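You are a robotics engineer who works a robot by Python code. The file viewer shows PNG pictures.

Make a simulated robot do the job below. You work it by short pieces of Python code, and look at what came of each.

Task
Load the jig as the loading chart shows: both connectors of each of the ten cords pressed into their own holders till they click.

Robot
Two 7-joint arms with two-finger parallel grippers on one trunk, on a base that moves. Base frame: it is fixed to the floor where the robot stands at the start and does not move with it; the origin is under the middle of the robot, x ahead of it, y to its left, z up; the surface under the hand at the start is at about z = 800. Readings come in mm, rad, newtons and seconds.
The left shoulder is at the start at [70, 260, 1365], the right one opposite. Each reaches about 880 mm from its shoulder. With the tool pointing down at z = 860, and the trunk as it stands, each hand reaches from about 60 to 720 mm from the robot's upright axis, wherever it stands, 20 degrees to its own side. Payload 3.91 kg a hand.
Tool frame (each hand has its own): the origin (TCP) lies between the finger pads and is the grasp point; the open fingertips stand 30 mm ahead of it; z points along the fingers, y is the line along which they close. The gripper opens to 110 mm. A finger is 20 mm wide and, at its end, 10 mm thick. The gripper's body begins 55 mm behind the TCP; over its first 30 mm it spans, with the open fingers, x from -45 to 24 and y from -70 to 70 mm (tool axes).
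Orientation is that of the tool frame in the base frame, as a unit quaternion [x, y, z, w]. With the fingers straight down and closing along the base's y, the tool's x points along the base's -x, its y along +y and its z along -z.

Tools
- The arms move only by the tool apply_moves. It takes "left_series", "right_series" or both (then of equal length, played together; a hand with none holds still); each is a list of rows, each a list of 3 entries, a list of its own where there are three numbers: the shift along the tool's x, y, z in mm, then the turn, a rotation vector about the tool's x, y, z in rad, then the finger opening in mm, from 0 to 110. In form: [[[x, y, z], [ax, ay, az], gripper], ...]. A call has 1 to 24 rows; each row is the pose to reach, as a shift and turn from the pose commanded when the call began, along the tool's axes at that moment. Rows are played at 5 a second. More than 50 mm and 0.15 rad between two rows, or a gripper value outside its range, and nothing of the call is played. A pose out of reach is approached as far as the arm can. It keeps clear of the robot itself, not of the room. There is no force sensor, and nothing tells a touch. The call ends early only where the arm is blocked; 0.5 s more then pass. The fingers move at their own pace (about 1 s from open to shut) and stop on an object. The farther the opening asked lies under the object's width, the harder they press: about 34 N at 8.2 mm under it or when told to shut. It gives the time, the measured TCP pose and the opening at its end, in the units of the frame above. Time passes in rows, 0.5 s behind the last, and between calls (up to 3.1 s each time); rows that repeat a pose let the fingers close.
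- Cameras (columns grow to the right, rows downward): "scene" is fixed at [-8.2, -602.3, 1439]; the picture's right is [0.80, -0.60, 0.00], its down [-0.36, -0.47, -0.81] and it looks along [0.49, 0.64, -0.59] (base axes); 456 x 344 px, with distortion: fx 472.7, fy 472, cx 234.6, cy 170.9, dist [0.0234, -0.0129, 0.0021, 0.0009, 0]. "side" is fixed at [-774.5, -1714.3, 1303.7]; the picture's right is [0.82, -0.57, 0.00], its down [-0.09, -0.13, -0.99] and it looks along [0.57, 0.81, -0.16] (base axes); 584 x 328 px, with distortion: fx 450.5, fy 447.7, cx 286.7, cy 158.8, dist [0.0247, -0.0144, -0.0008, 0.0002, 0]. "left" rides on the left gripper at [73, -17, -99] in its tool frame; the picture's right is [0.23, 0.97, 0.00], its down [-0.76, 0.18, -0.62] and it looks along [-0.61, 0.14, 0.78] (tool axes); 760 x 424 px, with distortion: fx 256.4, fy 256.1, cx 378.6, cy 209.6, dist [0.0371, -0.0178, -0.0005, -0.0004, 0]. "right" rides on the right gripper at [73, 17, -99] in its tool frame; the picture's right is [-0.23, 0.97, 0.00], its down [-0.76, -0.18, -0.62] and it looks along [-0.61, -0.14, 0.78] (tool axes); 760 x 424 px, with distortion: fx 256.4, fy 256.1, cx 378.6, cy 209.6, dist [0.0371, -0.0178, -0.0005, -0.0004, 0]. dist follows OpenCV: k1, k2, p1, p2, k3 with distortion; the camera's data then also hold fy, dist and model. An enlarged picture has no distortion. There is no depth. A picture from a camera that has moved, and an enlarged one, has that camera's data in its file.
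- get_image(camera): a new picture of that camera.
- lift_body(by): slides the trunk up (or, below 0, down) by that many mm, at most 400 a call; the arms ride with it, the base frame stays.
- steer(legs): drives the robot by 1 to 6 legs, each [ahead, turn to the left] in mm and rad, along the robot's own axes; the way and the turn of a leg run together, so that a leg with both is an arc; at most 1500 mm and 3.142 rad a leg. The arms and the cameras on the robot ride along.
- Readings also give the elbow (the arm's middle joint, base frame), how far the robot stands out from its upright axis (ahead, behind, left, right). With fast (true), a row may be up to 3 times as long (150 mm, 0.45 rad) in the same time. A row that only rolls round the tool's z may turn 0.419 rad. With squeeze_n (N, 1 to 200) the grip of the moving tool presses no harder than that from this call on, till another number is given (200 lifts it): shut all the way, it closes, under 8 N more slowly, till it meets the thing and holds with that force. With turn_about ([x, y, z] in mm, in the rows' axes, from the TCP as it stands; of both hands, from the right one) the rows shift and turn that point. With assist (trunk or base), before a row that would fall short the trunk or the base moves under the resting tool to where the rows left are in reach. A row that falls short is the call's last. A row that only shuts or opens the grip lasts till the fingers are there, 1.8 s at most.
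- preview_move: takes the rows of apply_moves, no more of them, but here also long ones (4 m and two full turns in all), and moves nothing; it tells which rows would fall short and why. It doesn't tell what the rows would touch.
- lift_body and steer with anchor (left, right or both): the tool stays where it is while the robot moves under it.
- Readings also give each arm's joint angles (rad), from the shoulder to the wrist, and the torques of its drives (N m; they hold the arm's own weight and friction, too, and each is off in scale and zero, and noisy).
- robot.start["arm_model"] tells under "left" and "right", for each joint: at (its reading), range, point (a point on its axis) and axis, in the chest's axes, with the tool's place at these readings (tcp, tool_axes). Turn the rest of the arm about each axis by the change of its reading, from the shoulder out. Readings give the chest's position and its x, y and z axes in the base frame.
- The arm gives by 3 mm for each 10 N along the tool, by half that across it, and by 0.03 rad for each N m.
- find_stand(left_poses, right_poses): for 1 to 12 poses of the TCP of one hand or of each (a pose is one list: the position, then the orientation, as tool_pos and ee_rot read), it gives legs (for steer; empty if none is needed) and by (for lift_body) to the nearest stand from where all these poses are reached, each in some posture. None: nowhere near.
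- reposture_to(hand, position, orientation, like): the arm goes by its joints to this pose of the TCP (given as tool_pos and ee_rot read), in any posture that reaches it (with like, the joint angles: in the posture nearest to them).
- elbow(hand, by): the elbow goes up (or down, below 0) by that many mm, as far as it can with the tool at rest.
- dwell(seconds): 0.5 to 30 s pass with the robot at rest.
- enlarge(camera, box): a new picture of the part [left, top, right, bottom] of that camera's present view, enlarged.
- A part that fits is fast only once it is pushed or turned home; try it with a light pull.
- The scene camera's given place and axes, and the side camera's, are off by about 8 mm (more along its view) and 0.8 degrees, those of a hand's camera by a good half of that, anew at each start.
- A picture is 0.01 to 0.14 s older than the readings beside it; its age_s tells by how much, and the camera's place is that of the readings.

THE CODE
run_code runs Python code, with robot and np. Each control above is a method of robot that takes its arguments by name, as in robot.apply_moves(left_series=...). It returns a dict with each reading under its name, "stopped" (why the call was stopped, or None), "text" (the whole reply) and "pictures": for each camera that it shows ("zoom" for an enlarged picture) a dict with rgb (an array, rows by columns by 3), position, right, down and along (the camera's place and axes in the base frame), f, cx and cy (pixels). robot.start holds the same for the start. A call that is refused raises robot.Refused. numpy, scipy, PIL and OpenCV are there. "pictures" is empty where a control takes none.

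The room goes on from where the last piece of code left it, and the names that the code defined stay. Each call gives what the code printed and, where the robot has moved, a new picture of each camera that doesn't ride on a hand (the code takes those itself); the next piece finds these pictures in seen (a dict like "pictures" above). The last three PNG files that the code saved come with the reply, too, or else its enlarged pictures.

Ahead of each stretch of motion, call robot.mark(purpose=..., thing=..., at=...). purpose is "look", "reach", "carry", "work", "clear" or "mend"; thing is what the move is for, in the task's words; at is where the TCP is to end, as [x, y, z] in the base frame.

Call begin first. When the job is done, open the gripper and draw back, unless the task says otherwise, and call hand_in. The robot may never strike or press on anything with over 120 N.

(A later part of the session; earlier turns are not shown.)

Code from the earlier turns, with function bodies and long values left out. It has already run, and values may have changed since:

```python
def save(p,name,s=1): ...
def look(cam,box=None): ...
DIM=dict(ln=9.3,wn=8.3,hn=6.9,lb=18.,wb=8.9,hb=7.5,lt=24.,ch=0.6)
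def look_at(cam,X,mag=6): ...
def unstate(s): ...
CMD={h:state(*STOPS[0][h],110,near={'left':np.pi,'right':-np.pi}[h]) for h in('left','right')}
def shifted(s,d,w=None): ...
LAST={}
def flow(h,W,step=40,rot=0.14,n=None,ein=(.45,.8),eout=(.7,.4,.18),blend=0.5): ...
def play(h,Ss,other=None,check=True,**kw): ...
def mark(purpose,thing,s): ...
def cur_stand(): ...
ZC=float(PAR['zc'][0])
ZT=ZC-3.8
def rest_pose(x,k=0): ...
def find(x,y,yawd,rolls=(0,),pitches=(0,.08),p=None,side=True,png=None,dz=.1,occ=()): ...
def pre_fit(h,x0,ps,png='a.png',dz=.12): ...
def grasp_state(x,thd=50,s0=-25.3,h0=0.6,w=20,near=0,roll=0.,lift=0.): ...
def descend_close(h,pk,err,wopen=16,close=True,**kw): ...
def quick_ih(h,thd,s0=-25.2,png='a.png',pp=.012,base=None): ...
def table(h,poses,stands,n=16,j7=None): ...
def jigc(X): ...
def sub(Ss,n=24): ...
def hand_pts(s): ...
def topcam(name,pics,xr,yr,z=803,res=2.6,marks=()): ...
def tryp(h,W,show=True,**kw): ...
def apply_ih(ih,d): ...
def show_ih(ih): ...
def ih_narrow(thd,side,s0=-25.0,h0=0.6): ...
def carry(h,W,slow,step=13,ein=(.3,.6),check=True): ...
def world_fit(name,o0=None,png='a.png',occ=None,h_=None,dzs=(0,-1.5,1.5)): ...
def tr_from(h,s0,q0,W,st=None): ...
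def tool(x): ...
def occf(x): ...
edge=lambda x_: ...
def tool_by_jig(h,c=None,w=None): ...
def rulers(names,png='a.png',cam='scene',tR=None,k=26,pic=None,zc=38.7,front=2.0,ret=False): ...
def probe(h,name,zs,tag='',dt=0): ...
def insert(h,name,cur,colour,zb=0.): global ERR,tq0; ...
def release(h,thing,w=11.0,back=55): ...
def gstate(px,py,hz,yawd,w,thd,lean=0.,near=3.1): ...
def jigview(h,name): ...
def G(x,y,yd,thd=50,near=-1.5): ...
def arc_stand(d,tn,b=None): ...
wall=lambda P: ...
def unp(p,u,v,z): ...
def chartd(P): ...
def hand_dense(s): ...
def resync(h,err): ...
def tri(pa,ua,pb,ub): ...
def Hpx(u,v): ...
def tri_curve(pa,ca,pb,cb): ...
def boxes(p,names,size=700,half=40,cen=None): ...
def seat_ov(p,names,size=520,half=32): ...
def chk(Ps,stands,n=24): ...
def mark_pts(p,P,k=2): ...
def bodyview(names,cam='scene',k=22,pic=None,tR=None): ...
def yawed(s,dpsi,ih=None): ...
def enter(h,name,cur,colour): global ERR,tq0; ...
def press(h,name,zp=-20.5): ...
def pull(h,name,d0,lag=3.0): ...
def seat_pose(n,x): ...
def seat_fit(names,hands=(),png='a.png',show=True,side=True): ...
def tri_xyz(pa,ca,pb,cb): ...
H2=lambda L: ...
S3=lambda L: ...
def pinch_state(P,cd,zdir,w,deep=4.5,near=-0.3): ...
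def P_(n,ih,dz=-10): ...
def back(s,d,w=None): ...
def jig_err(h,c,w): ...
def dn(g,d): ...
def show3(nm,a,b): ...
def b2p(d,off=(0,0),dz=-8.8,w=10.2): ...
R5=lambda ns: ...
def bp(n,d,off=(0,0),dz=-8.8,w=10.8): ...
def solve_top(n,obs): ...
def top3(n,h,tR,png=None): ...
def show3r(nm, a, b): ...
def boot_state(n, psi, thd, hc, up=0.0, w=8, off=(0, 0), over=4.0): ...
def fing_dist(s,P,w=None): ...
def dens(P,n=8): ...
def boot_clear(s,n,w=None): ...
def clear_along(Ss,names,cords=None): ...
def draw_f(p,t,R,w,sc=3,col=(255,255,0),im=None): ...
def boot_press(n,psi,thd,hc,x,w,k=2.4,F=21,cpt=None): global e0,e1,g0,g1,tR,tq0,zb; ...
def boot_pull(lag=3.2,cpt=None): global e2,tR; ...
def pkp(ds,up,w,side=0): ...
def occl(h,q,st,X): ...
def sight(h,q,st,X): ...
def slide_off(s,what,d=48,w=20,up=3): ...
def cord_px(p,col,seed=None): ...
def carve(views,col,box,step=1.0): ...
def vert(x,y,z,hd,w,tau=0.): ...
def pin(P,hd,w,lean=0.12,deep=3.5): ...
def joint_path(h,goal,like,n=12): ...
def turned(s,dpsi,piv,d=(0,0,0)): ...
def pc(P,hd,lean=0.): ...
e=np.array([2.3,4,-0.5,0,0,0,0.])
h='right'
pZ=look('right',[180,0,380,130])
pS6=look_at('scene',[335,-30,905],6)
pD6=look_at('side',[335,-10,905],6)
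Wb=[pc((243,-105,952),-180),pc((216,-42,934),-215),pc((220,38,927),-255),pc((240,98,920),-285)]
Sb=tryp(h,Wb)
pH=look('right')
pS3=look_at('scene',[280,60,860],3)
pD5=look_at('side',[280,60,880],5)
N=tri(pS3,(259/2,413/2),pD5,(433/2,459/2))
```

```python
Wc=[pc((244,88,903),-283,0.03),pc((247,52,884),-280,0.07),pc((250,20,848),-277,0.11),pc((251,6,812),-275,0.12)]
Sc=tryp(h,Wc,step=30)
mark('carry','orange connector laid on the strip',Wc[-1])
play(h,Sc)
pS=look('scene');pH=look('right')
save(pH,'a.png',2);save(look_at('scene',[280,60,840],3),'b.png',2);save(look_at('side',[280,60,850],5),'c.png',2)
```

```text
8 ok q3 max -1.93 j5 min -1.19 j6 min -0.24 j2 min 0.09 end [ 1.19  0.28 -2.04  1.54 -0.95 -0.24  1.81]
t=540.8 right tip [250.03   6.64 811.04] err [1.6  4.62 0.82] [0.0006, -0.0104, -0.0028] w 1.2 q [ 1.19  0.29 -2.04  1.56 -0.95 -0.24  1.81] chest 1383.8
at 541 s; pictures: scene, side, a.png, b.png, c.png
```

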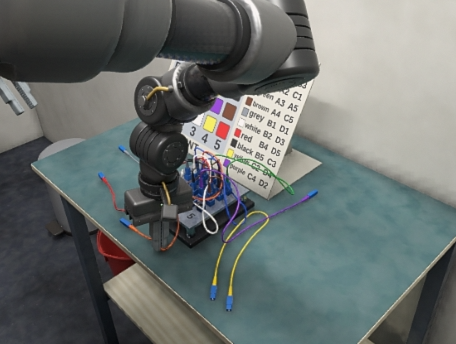

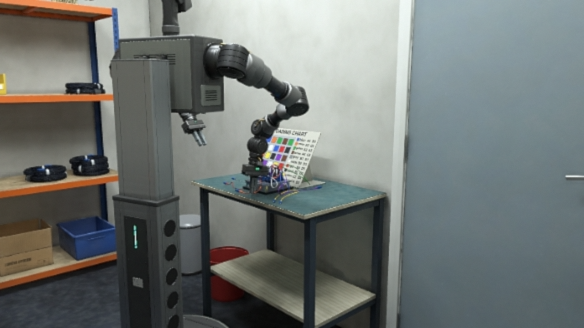

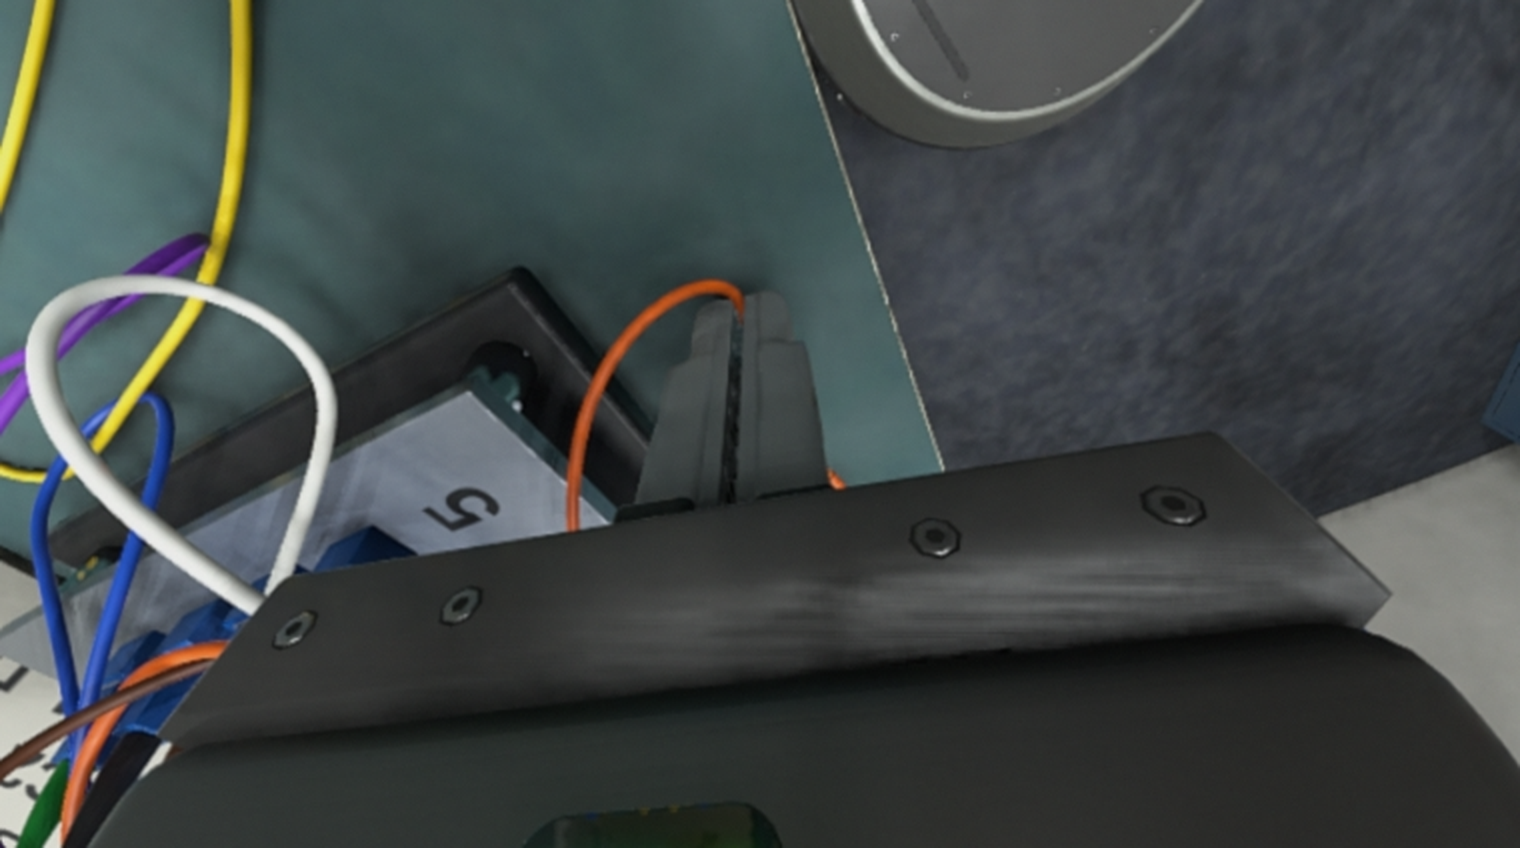

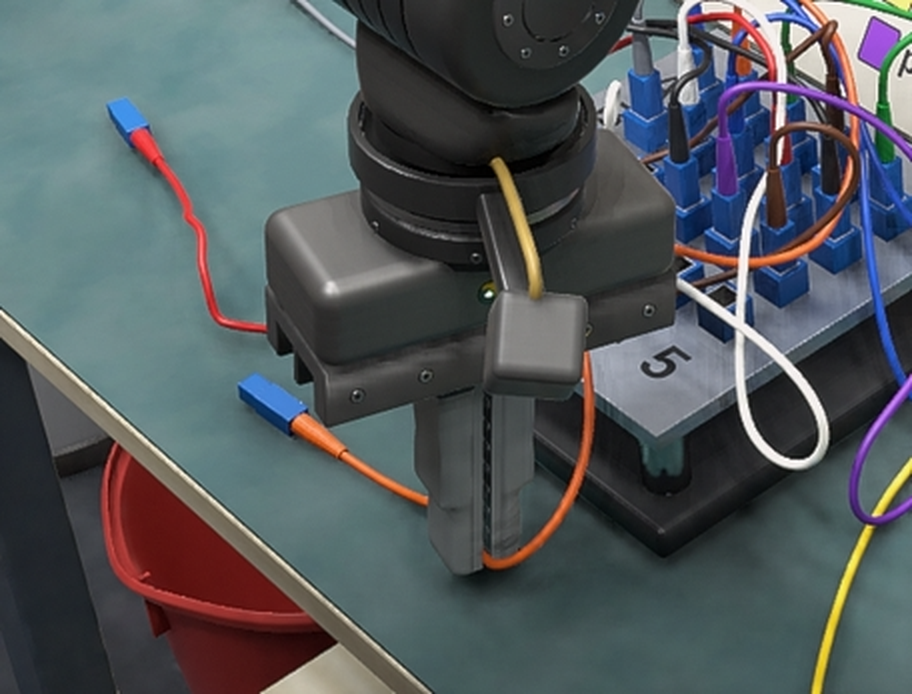

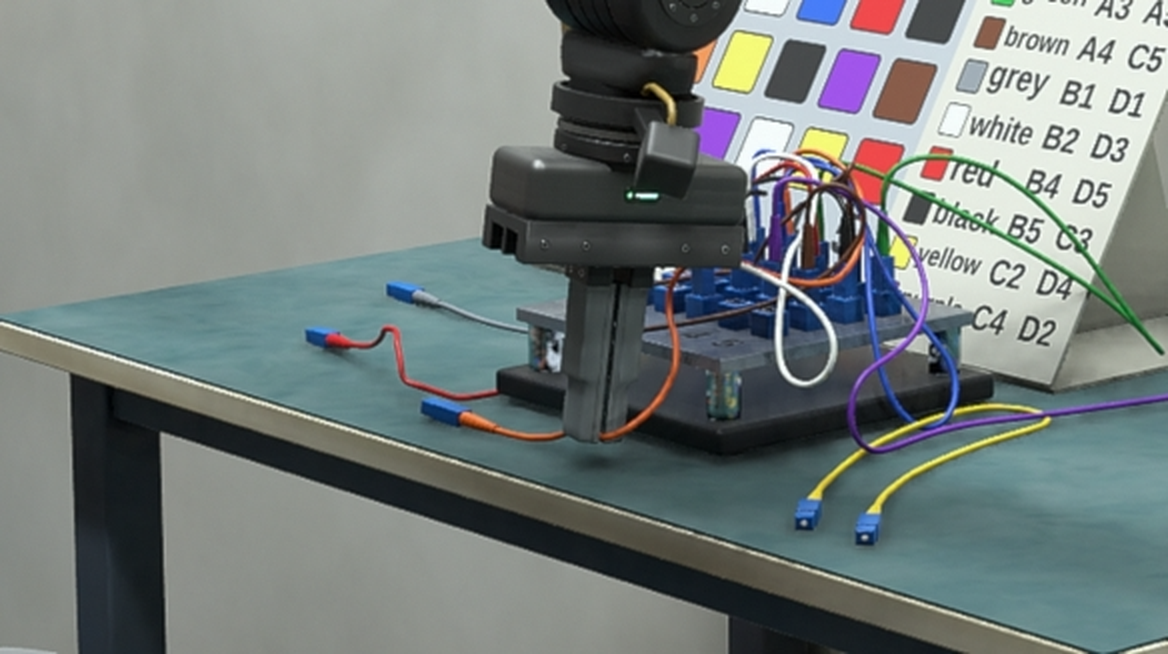

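```python
pS=look('scene')
for nm,a,b in(('y1',(639,897),(641,858)),('y2',(687,930),(689,890))):
    A=unp(pS,a[0]/3,a[1]/3,ZC);B=unp(pS,b[0]/3,b[1]/3,ZC);print(nm,A,np.degrees(np.arctan2(*(A-B)[[1,0]])))
xo,_=find(231,138,103,rolls=(0,1.57),png='a.png')
x,ps=find(265,-150,-131,rolls=(0,1.57),png='b.png')
x2,_=find(280,-185,-125,rolls=(0,1.57),png='c.png')
```

```text
y1 [ 264.22 -151.63  803.51] -127.0887550239818
y2 [ 272.15 -186.31  803.51] -128.66001427350162
conn [230.63 127.27] yaw 103.3 dz -0.1 pitch -4.4 roll 0.8 [135, 131] 0.25
conn [ 263.89 -150.7 ] yaw -130.1 dz -0.1 pitch 0.0 roll -0.3 [158, 149] 0.41
conn [ 272.   -185.75] yaw -130.0 dz -0.0 pitch 0.1 roll -1.2 [165, 146] 0.42
at 541 s; pictures: a.png, b.png, c.png
```

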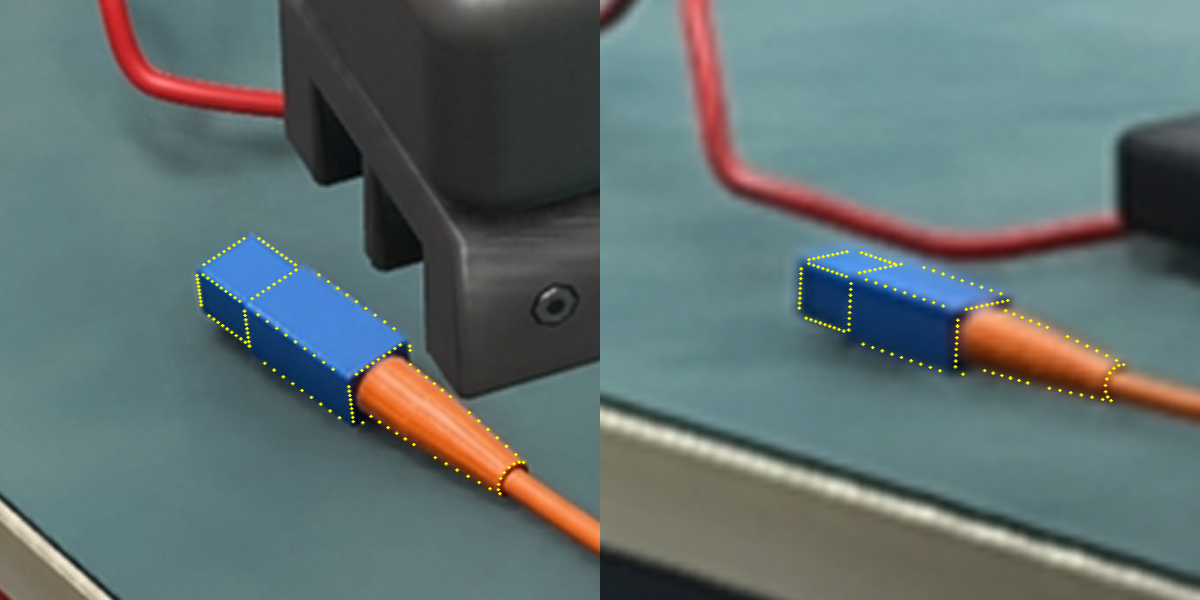

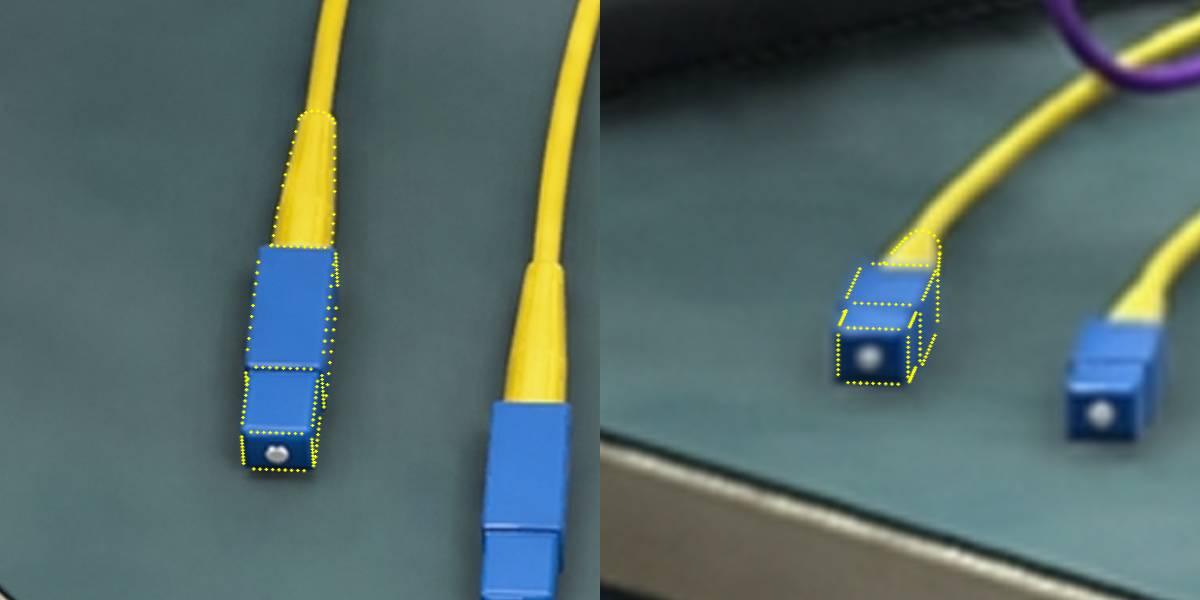

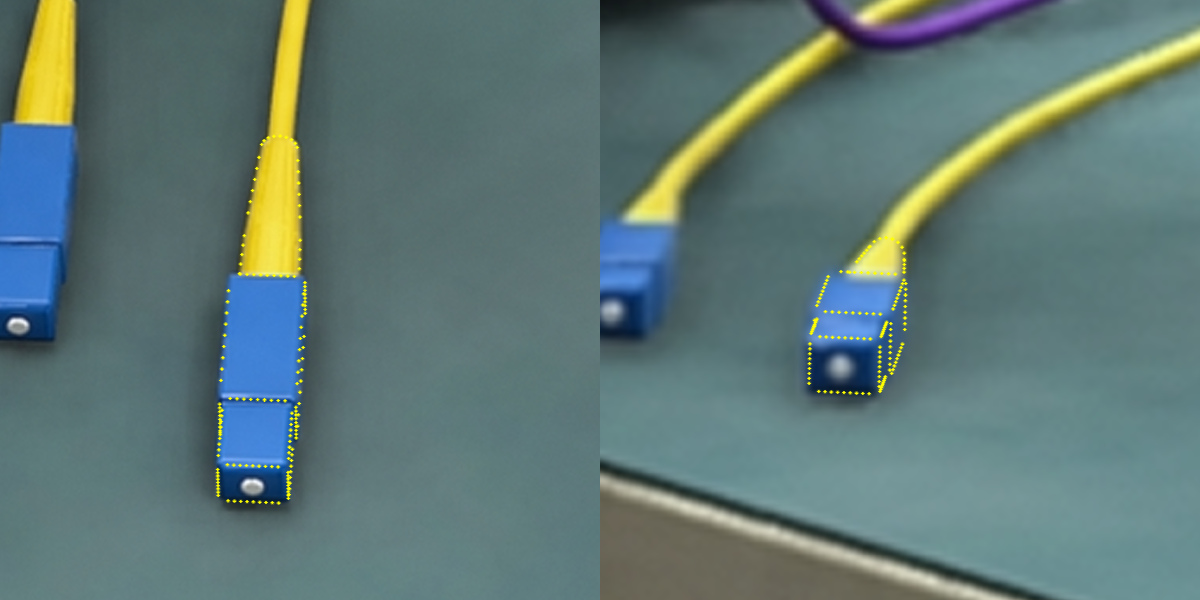

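```python
for u in((662,487),(372,270)): print(jigc(unp(pS3,u[0]/2,u[1]/2,848.3)),unp(pS3,u[0]/2,u[1]/2,848.3))
print(DIM)
def hand_fine(s,hh='right'):
    t,R=unstate(s);sg=1 if hh=='right' else -1
    B=[[x_,y_,z_] for x_ in np.linspace(-45,24,6) for y_ in np.linspace(-70,70,15) for z_ in(-55,-70,-85,-110)]
    Rc=np.array([[-0.23*sg,0.97,0],[-0.76,-0.18*sg,-0.62],[-0.61,-0.14*sg,0.78]])
    Cm=[np.array([73,17*sg,-99])+np.array([a,b,c])@Rc for a in(-22,0,22) for b in(-22,0,22) for c in(2,-12,-26)]
    return t+np.array(B)@R.T,t+np.array(Cm)@R.T
def boxd(P,lo,hi):
    J=jigc(P)*[24,24,1];return np.linalg.norm(np.maximum(np.maximum(np.array(lo)-J,J-np.array(hi)),0),axis=1).min()
def jig_clear(s,hh='right'):
    o=[]
    for P in hand_fine(s,hh): o.append([boxd(P,(-40,-14,-20),(117,153,-10)),boxd(P,(-7,17,-10),(79,127,40)),P[:,2].min()-ZT])
    return np.round(o).astype(int).tolist()
for xx in(x,x2):
    for thd,s0 in((50,-25.3),(55,-27),(60,-28.3)):
        pk=grasp_state(xx,thd=thd,s0=s0,near=0.8);print(thd,np.round(pk,2),jig_clear(pk),np.round(hand_fine(pk)[1].mean(0)))
save(look_at('scene',[380,-60,840],3),'a.png',2)
```

```text
[[  5.16   6.13 -10.31]] [302.82 -23.63 848.3 ]
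[[  5.14  -0.28 -10.31]] [283.39 129.01 848.3 ]
{'ln': 9.05, 'wn': np.float64(7.978449597296183), 'hn': 6.4, 'lb': 17.8, 'wb': np.float64(8.724838905105768), 'hb': np.float64(7.565900002999373), 'lt': 22.1, 'ch': 0.6, 'r0': np.float64(3.6037508404945715), 'r1': np.float64(3.2285553805575185), 'r2': 2.15, 'lm': 10.0}
50 [ 275.26 -137.21  807.01    0.87   -0.7     0.     20.  ] [[30, 43, 57], [0, 15, 34]] [387. -34. 861.]
55 [ 276.01 -136.31  806.32    0.87   -0.61    0.     20.  ] [[38, 51, 62], [1, 17, 46]] [384. -37. 874.]
60 [ 276.55 -135.68  805.58    0.87   -0.52    0.     20.  ] [[45, 61, 67], [12, 20, 58]] [380. -42. 885.]
50 [ 283.32 -172.24  807.09    0.87   -0.7     0.     20.  ] [[47, 65, 57], [25, 51, 35]] [394. -69. 862.]
55 [ 284.07 -171.34  806.4     0.87   -0.61    0.     20.  ] [[56, 73, 63], [27, 52, 46]] [392. -72. 874.]
60 [ 284.61 -170.7   805.67    0.87   -0.52    0.     20.  ] [[63, 82, 68], [35, 55, 58]] [388. -76. 886.]
at 541 s; pictures: a.png
```

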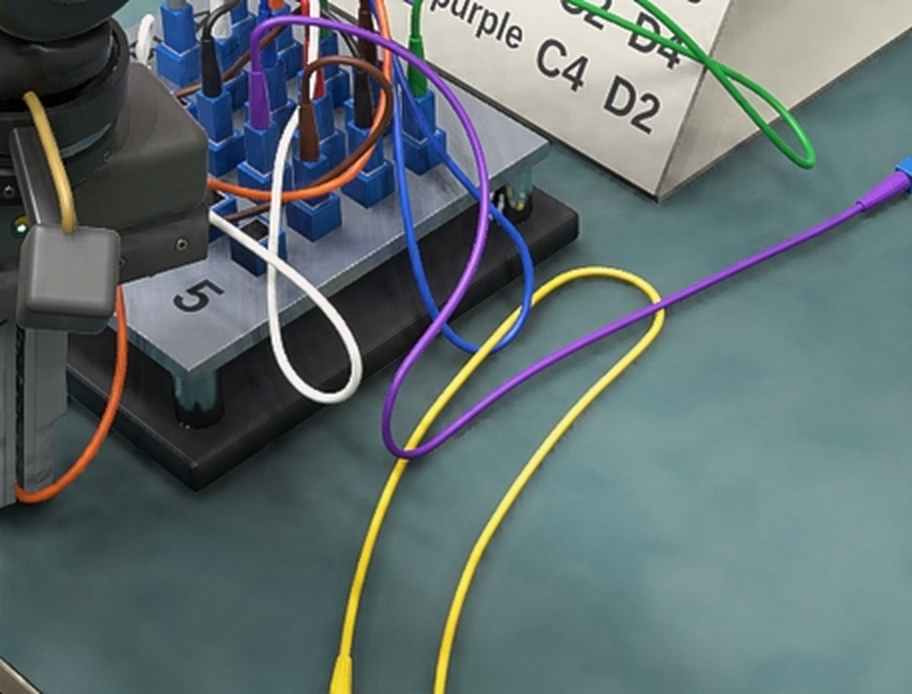

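```python
pS=look('scene')
Y=np.array([unp(pS,u/3,v/3,801.5) for u,v in[(645,822),(652,780),(668,735),(690,700),(720,668),(750,642),(775,634),(798,642),(806,658),(795,678),(760,708),(725,745),(703,790),(694,850)]])
print(np.round(Y[:,:2]).tolist(),np.round(np.cumsum(np.linalg.norm(np.diff(Y,axis=0),axis=1))))
pS3=look_at('scene',[380,-60,840],3);pD5=look_at('side',[380,-60,860],6);save(pD5,'a.png',2.5)
for nm,u in(('tbl FR',(898,1031)),('tbl BR',(1367,712)),('tbl FL',(95,495))): print(nm,unp(pS,u[0]/3,u[1]/3,ZT))
```

```text
[[300.0, -107.0], [322.0, -82.0], [353.0, -56.0], [383.0, -39.0], [417.0, -26.0], [449.0, -18.0], [468.0, -22.0], [475.0, -38.0], [469.0, -54.0], [450.0, -65.0], [414.0, -73.0], [376.0, -86.0], [342.0, -108.0], [310.0, -142.0]] [ 34.  74. 108. 145. 178. 197. 215. 232. 254. 291. 331. 371. 418.]
tbl FR [ 321.92 -301.02  799.71]
tbl BR [ 717.05 -314.42  799.71]
tbl FL [149.82 451.23 799.71]
at 541 s; pictures: a.png
```

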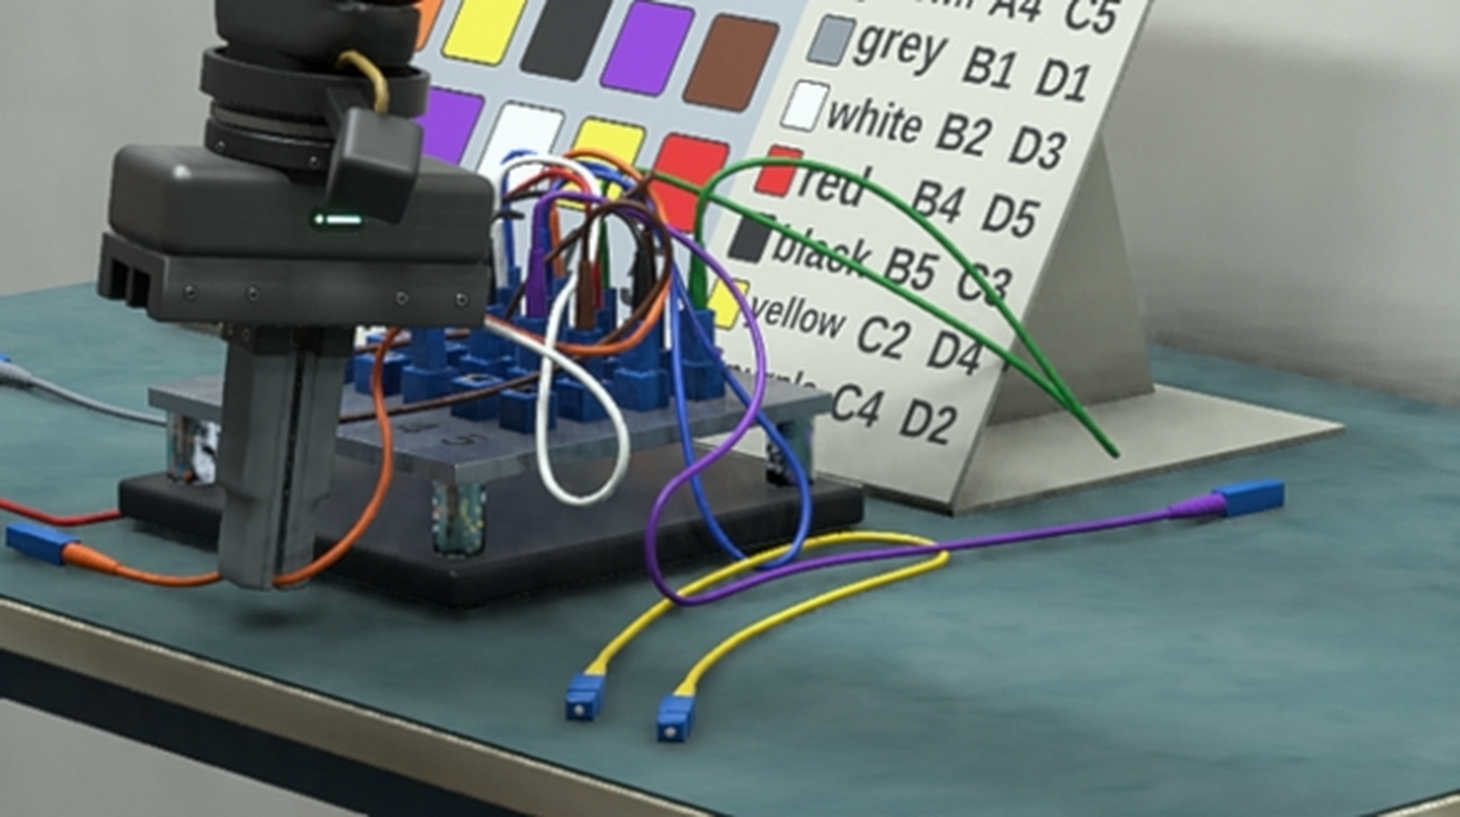

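```python
_pH,_pS=pH,pS
pH,pS=pS3,pD5
k=3/2.5
PU=show3r('purple',[(330,22),(400,42),(455,100),(485,180),(478,255),(445,315),(405,370),(387,420),(400,453),(440,438),(520,375),(660,303)],np.array([(590,198),(640,210),(700,255),(745,310),(763,365),(750,425),(715,460),(675,483),(652,520),(655,570),(680,600),(730,592),(830,563),(940,547),(1050,532)])*k)
print(np.round(PU))
BL=show3r('blue',[(398,130),(405,220),(425,300),(455,340),(490,350),(522,320),(528,260),(495,205),(430,130)],np.array([(673,290),(680,400),(695,490),(730,545),(770,567),(800,545),(805,490),(770,420),(690,300)])*k)
print(np.round(BL))
pH,pS=_pH,_pS
def cam_clear(s,P,hh='right'):
    t,R=unstate(s);sg=1 if hh=='right' else -1;Rc=np.array([[-0.23*sg,0.97,0],[-0.76,-0.18*sg,-0.62],[-0.61,-0.14*sg,0.78]])
    Q=(dens(P)-t)@R;C=(Q-[73,17*sg,-99])@Rc.T
    dc=np.linalg.norm(np.maximum(np.maximum(np.array([-22,-22,-26])-C,C-[22,22,2]),0),axis=1).min()
    db=np.linalg.norm(np.maximum(np.maximum(np.array([-45,-70,-130])-Q,Q-[24,70,-55]),0),axis=1).min()
    return round(dc),round(db)
for off in(0,-8,-14,-20):
    xx=np.array(x2);pk=grasp_state(xx,thd=50,s0=-25.3,near=0.8);pk=turned(pk,np.radians(off),rest_pose(xx)[0]+rest_pose(xx)[1]@[-22,0,0])
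    print(off,np.round(pk,2),jig_clear(pk),cam_clear(pk,PU),cam_clear(shifted(pk,[0,0,20]),PU),cam_clear(pk,BL))
```

```text
purple [[1.08, 4.51, 52.46, 0.16], [0.21, 4.93, 38.59, 0.15], [-0.02, 5.74, 22.15, 0.06], [0.31, 6.64, 5.24, 0.03], [1.1, 7.29, -5.83, 0.04], [1.92, 7.49, -15.99, 0.14], [2.88, 7.72, -20.65, 0.16], [3.29, 7.79, -34.03, 0.27], [3.2, 7.91, -47.83, 0.08], [2.38, 7.81, -56.63, 0.25], [0.77, 7.71, -56.36, 0.27], [-1.61, 8.14, -54.65, 0.22]]
[[395.  27. 911.]
 [417.  20. 897.]
 [425.   2. 881.]
 [420. -21. 864.]
 [403. -39. 853.]
 [384. -46. 843.]
 [362. -55. 838.]
 [352. -58. 825.]
 [355. -60. 811.]
 [374. -55. 802.]
 [412. -48. 802.]
 [470. -50. 804.]]
blue [[0.68, 5.33, 13.73, 0.37], [1.26, 6.04, -6.43, 0.36], [1.35, 6.48, -33.02, 0.05], [1.19, 6.88, -46.89, 0.06], [0.72, 7.08, -55.62, 0.01], [0.06, 7.05, -53.02, 0.06], [-0.39, 6.74, -37.59, 0.51], [-0.24, 6.25, -18.45, 0.08], [0.36, 5.63, 13.35, 0.02]]
[[407.   9. 872.]
 [395.  -9. 852.]
 [395. -20. 826.]
 [400. -29. 812.]
 [411. -33. 803.]
 [427. -30. 806.]
 [437. -21. 821.]
 [432. -10. 840.]
 [415.   3. 872.]]
0 [ 283.32 -172.24  807.09    0.87   -0.7     0.     20.  ] [[47, 65, 57], [25, 51, 35]] (1, 64) (10, 77) (26, 98)
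-8 [ 282.88 -171.81  807.09    0.73   -0.7     0.     20.  ] [[43, 57, 57], [43, 68, 35]] (21, 62) (24, 74) (43, 95)
-14 [ 282.59 -171.46  807.09    0.63   -0.7     0.     20.  ] [[43, 55, 57], [58, 81, 35]] (37, 58) (40, 71) (55, 90)
-20 [ 282.35 -171.08  807.09    0.52   -0.7     0.     20.  ] [[46, 58, 57], [74, 96, 35]] (54, 54) (57, 67) (68, 85)
at 541 s; pictures: none, as the robot has not moved
```

```python
x=np.array(x2);ps=look_at('scene',rest_pose(x)[0]+rest_pose(x)[1]@[-20,0,0])
def gs(x,off=0,**kw):
    o,C=rest_pose(x);return turned(grasp_state(x,**kw),np.radians(off),o+C@[-23,0,0])
pk=gs(x,-7,thd=50,s0=-25.3,near=0.8)
s0=CMD[h].copy()
W=[shifted(s0,[-2,0,55],14),np.array([248,-70,900,-0.7,-0.1,0,20.]),np.array([272,-155,868,0.4,-0.5,0,20.]),shifted(pk,[0,0,20])-e*[1,1,1,0,0,0,0]]
Ss=tryp(h,W)
print([ (jig_clear(s)[0][:2],jig_clear(s)[1][:2],cam_clear(s,PU)) for s in Ss[::2]])
for yd in(20,45,70,95,130):
    print(yd,np.round(table(h,[G(420,-115,yd)],[cur_stand()])[0],2),np.round(table(h,[G(420,-115,yd)],[cur_stand()])[1],2))
```

```text
22 ok q3 max -2.03 j5 min -1.02 j6 min -0.33 j2 min 0.20 end [ 1.32  0.2  -2.56  1.26 -0.98  0.57 -0.78]
[([55, 10], [125, 120], (153, 63)), ([98, 53], [158, 149], (176, 83)), ([114, 71], [172, 162], (181, 100)), ([122, 82], [180, 168], (181, 110)), ([123, 86], [181, 168], (175, 115)), ([120, 86], [174, 162], (164, 118)), ([111, 84], [159, 151], (144, 119)), ([100, 81], [137, 133], (120, 117)), ([86, 82], [110, 112], (92, 106)), ([69, 76], [73, 85], (54, 90)), ([60, 66], [49, 71], (28, 80))]
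Traceback (most recent call last):
  File "code356", line 10, in <module>
    print(yd,np.round(table(h,[G(420,-115,yd)],[cur_stand()])[0],2),np.round(table(h,[G(420,-115,yd)],[cur_stand()])[1],2))
                      ~~~~~^^^^^^^^^^^^^^^^^^^^^^^^^^^^^^^^^^
  File "code68", line 6, in table
    for st_ in poses: p,R=unstate(st_);P.append(B.T@(p-[s[0],s[1],s[3]]));RR.append(B.T@R)
                                                                  ~^^^
IndexError: index 3 is out of bounds for axis 0 with size 3
at 541 s; pictures: scene, side, 4357_zoom.png
```

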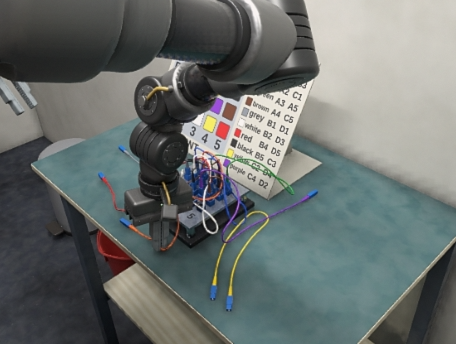

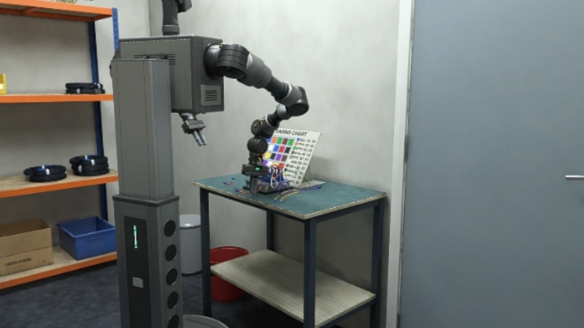

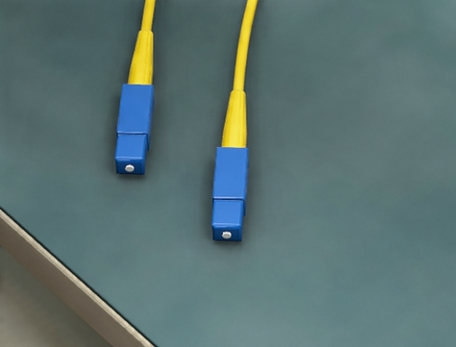

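```python
ST=[-173.3,-75.2,0.482,1384]
m,Q=table(h,[G(420,-115,yd) for yd in(20,45,70,95,130)]+[np.array([470,-520,900,0.9,0.87,0,0.]),np.array([500,-520,880,1.4,0,0,0.])],[ST]);print(np.round(m,2));print(np.round(Q[0],2))
mark('clear','orange cord',W[0])
play(h,[shifted(s0,0,14)],check=False)
mark('reach','yellow connector',W[-1])
play(h,flow(h,W))
x,err=pre_fit(h,x,ps)
save(look_at('scene',[280,60,840],3),'b.png',2)
```

```text
[[0.78 0.83 0.99 0.92 0.64 0.62 0.42]]
[[ 0.52  0.81 -1.46  1.73  0.13 -0.99  1.5 ]
 [ 0.44  0.91 -1.28  1.68 -0.07 -0.57  1.2 ]
 [ 0.57  0.96 -1.36  1.53 -0.26 -0.14  0.97]
 [ 0.72  0.89 -1.39  1.26 -0.55  0.24  0.59]
 [ 1.05  0.56 -1.92  0.67 -0.78  0.83  0.06]
 [ 0.46  1.34 -1.91  0.94  0.85  0.57 -1.47]
 [ 1.19  1.18 -1.95  0.96 -0.87  0.27 -2.58]]
t=541.7 right tip [250.18   6.8  810.81] err [1.75 4.77 0.59] [0.0004, -0.0101, -0.0032] w 14.2 q [ 1.19  0.29 -2.04  1.55 -0.95 -0.24  1.81] chest 1383.8
t=546.6 right tip [ 282.06 -171.11  823.92] err [ 1.52  4.67 -3.67] [-0.0035, 0.0096, 0.0084] w 19.1 q [ 1.24  0.27 -2.33  1.18 -1.2   0.45 -0.92] chest 1384.7
conn [ 271.93 -185.81] yaw -129.9 dz -0.1 pitch 0.2 roll -1.3 tool corr [-0.91 -0.65  1.39] [131, 165] 0.39
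err [ 0.61  4.02 -2.28] [0.0033, 0.0075, 0.008]
at 547 s; pictures: scene, side, a.png, b.png
```

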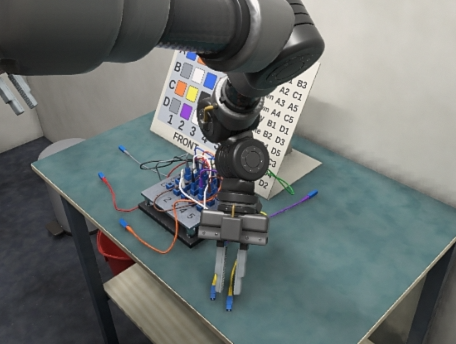

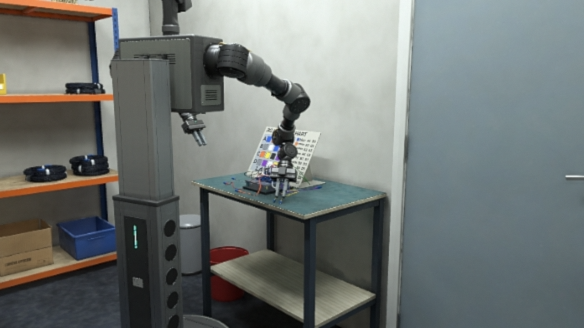

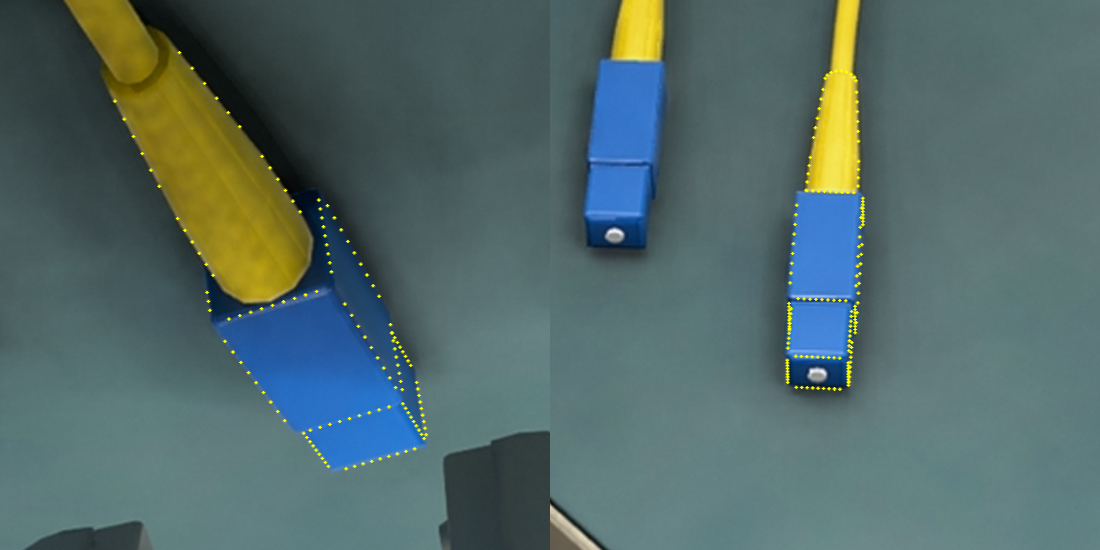

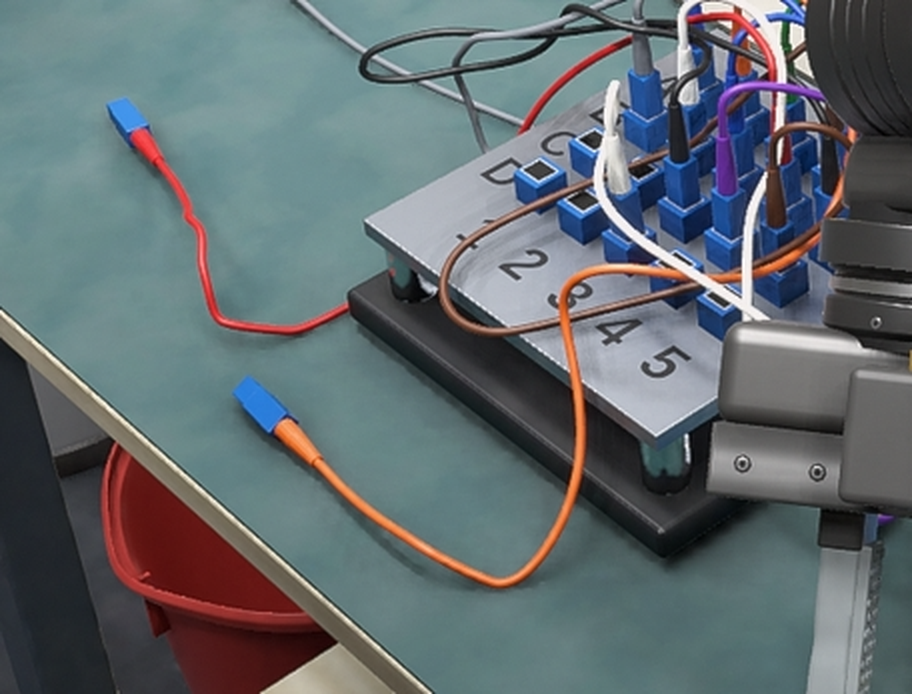

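```python
GW=8.8
pk=gs(x,-7,thd=50,s0=-25.3,near=0.8)
mark('reach','yellow connector',pk)
descend_close(h,pk,err,wopen=16,squeeze_n=200)
IH=quick_ih(h,50,s0=-25.3,png='a.png')
```

```text
t=548.5 right tip [ 282.82 -169.21  808.12] err [ 0.66  6.66 -1.26] [-0.0028, 0.0071, 0.0066] w 7.9 q [ 1.2   0.22 -2.36  1.08 -1.19  0.48 -0.96] chest 1384.7
in hand [56] 0.3 slant 50.16 deg, finger corner s -27.39 h 1.46, nose y 0.07, yaw 0.09 roll 0.03
at 549 s; pictures: scene, side, a.png
```

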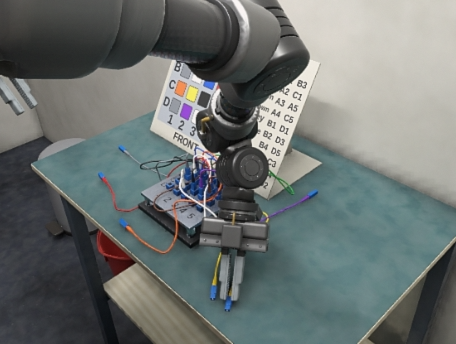

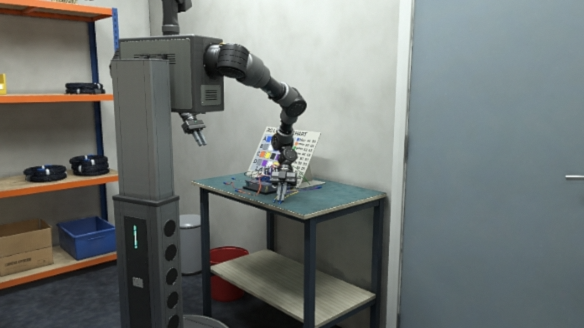

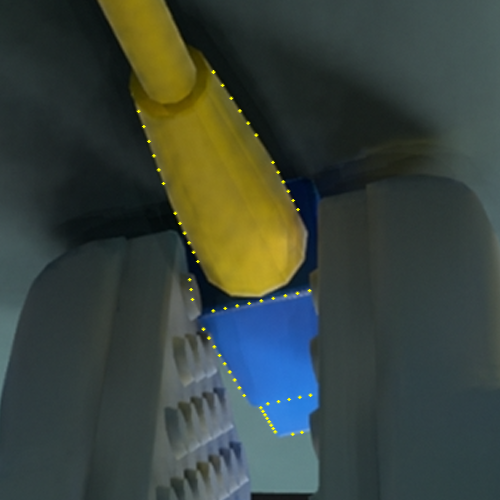

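```python
W=[shifted(CMD[h],[2,-6,25]),np.array([345,-285,872,0.9,-0.3,0,0.]),np.array([425,-425,880,1.0,0.1,0,0.])]
W2=[np.array([470,-590,885,1.05,0.35,0,0.])]
tryp(h,W+W2);Ss=tryp(h,W)
mark('carry','yellow cord out of the blue loop',W[-1])
play(h,Ss)
save(look_at('scene',[400,-80,820],3),'a.png',2);save(look('right'),'b.png',1.5)
```

```text
15 ok q3 max -2.31 j5 min -1.21 j6 min -0.13 j2 min 0.28 end [ 1.21  1.37 -2.42  0.97 -0.05  0.66 -1.98]
11 ok q3 max -2.31 j5 min -1.21 j6 min -0.13 j2 min 0.27 end [ 1.54  1.29 -2.43  1.6  -0.58 -0.01 -1.79]
t=551.2 right tip [ 429.02 -421.55  876.62] err [ 4.02  3.45 -3.38] [-0.0024, 0.012, 0.0039] w 7.9 q [ 1.32  1.33 -2.12  1.58 -0.67 -0.03 -1.85] chest 1385.1
at 553 s; pictures: scene, side, a.png, b.png
```

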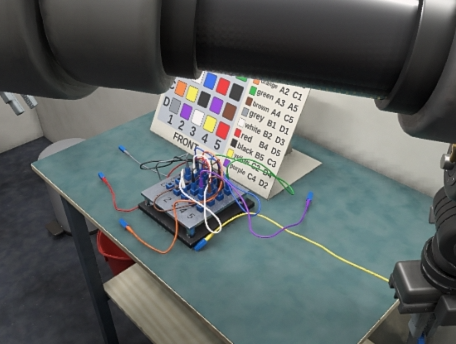

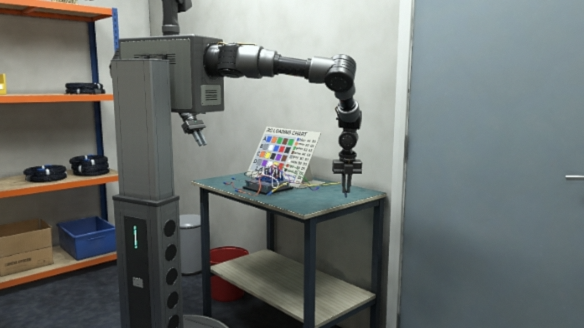

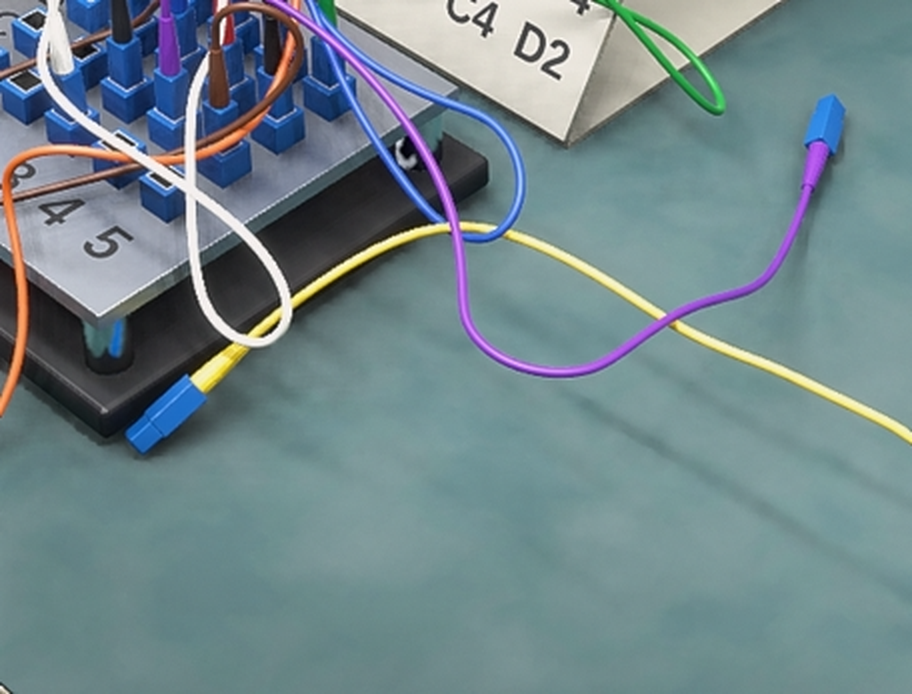

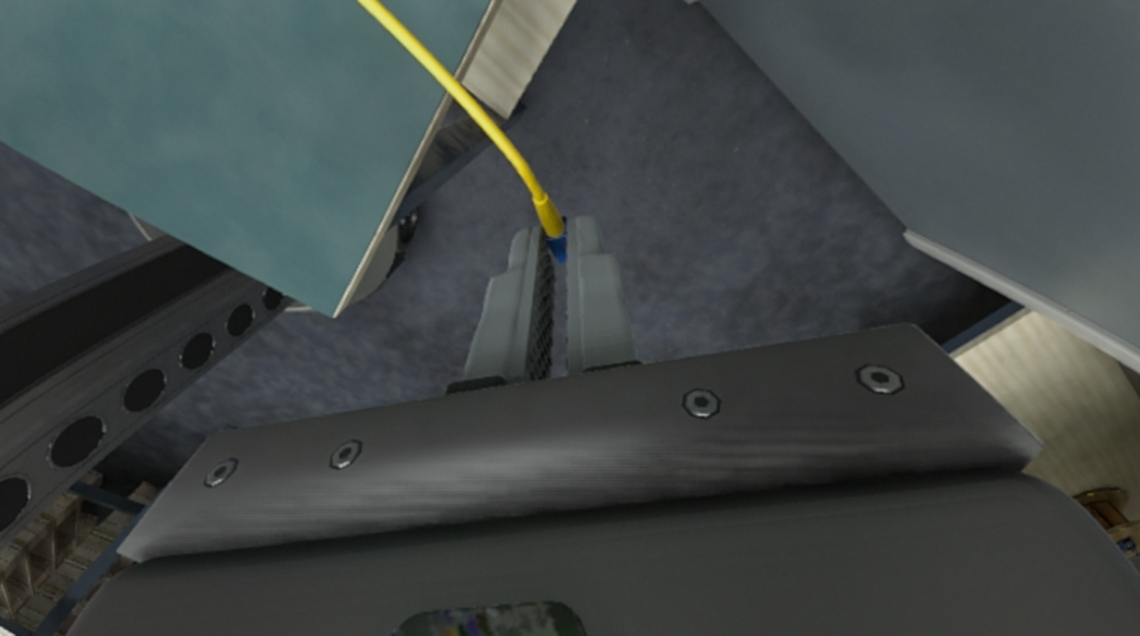

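```python
W=[np.array([455,-480,845,1.05,0.1,0,0.]),np.array([480,-535,830,1.1,0.1,0,0.])]
Ss=tryp(h,W,step=18)
mark('carry','yellow cord out of the blue loop',W[-1])
tq0=np.array(LAST[h+'_joint torques'])
play(h,Ss)
save(look_at('scene',[420,-80,820],3),'a.png',2);save(look_at('side',[420,-80,840],5),'b.png',2)
```

```text
10 ok q3 max -2.13 j5 min -0.67 j6 min -0.01 j2 min 1.18 end [ 1.11  1.18 -2.2   0.96 -0.46  0.42 -2.11]
t=557.6 right tip [ 480.1  -529.9   825.31] err [ 0.1   5.1  -4.69] [0.0, 0.01, 0.0027] w 7.9 q [ 1.09  1.18 -2.17  0.95 -0.46  0.42 -2.11] chest 1385.1
at 558 s; pictures: scene, side, a.png, b.png
```

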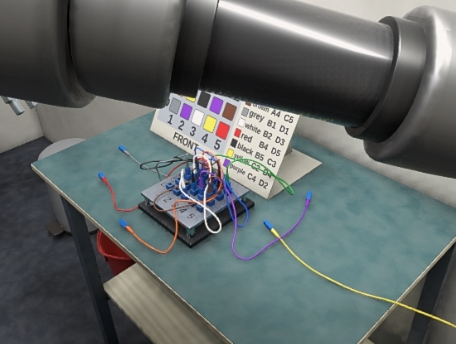

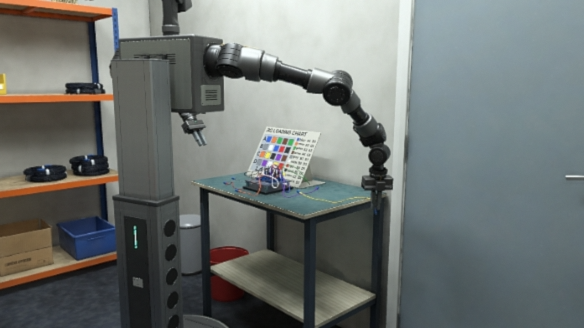

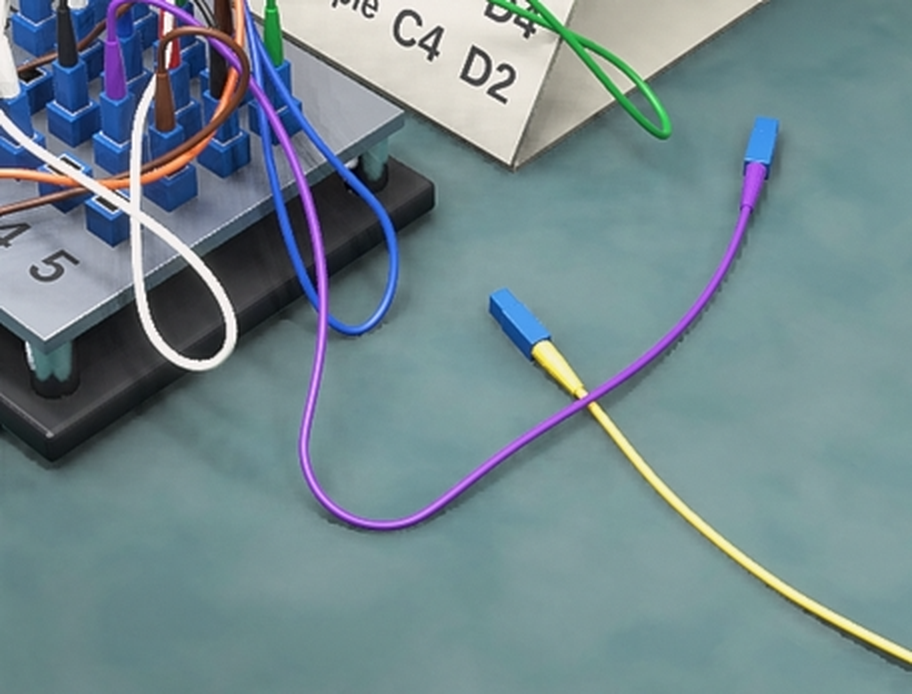

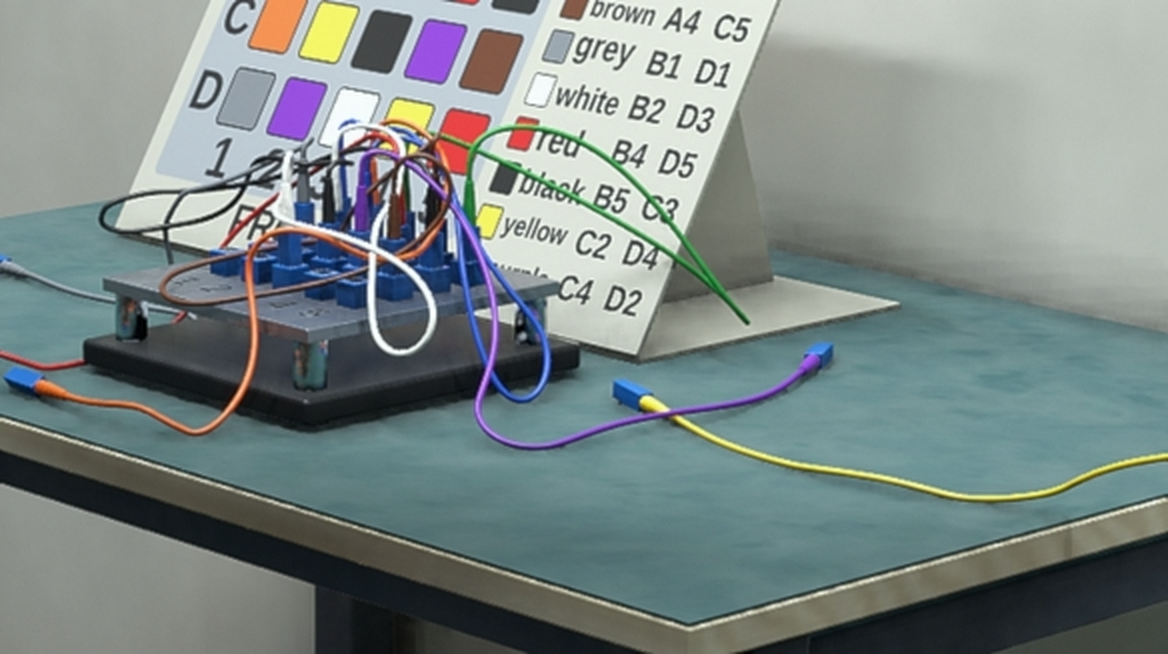

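```python
W=[np.array([470,-622,835,1.1,0.3,0,0.])]
Ss=tryp(h,W,step=22)
mark('carry','yellow cord out from under the purple',W[-1])
play(h,Ss)
save(look_at('scene',[440,-120,820],3),'a.png',2);save(look_at('side',[420,-120,840],5),'b.png',2)
```

```text
7 ok q3 max -1.97 j5 min -0.44 j6 min 0.45 j2 min 1.18 end [ 0.68  1.18 -1.97  0.51 -0.05  0.87 -2.05]
t=559.4 right tip [ 471.1  -617.79  828.4 ] err [ 1.1   4.21 -6.6 ] [-0.0008, 0.0096, 0.0007] w 7.9 q [ 0.65  1.16 -1.94  0.48 -0.04  0.89 -2.04] chest 1385.1
at 560 s; pictures: scene, side, a.png, b.png
```

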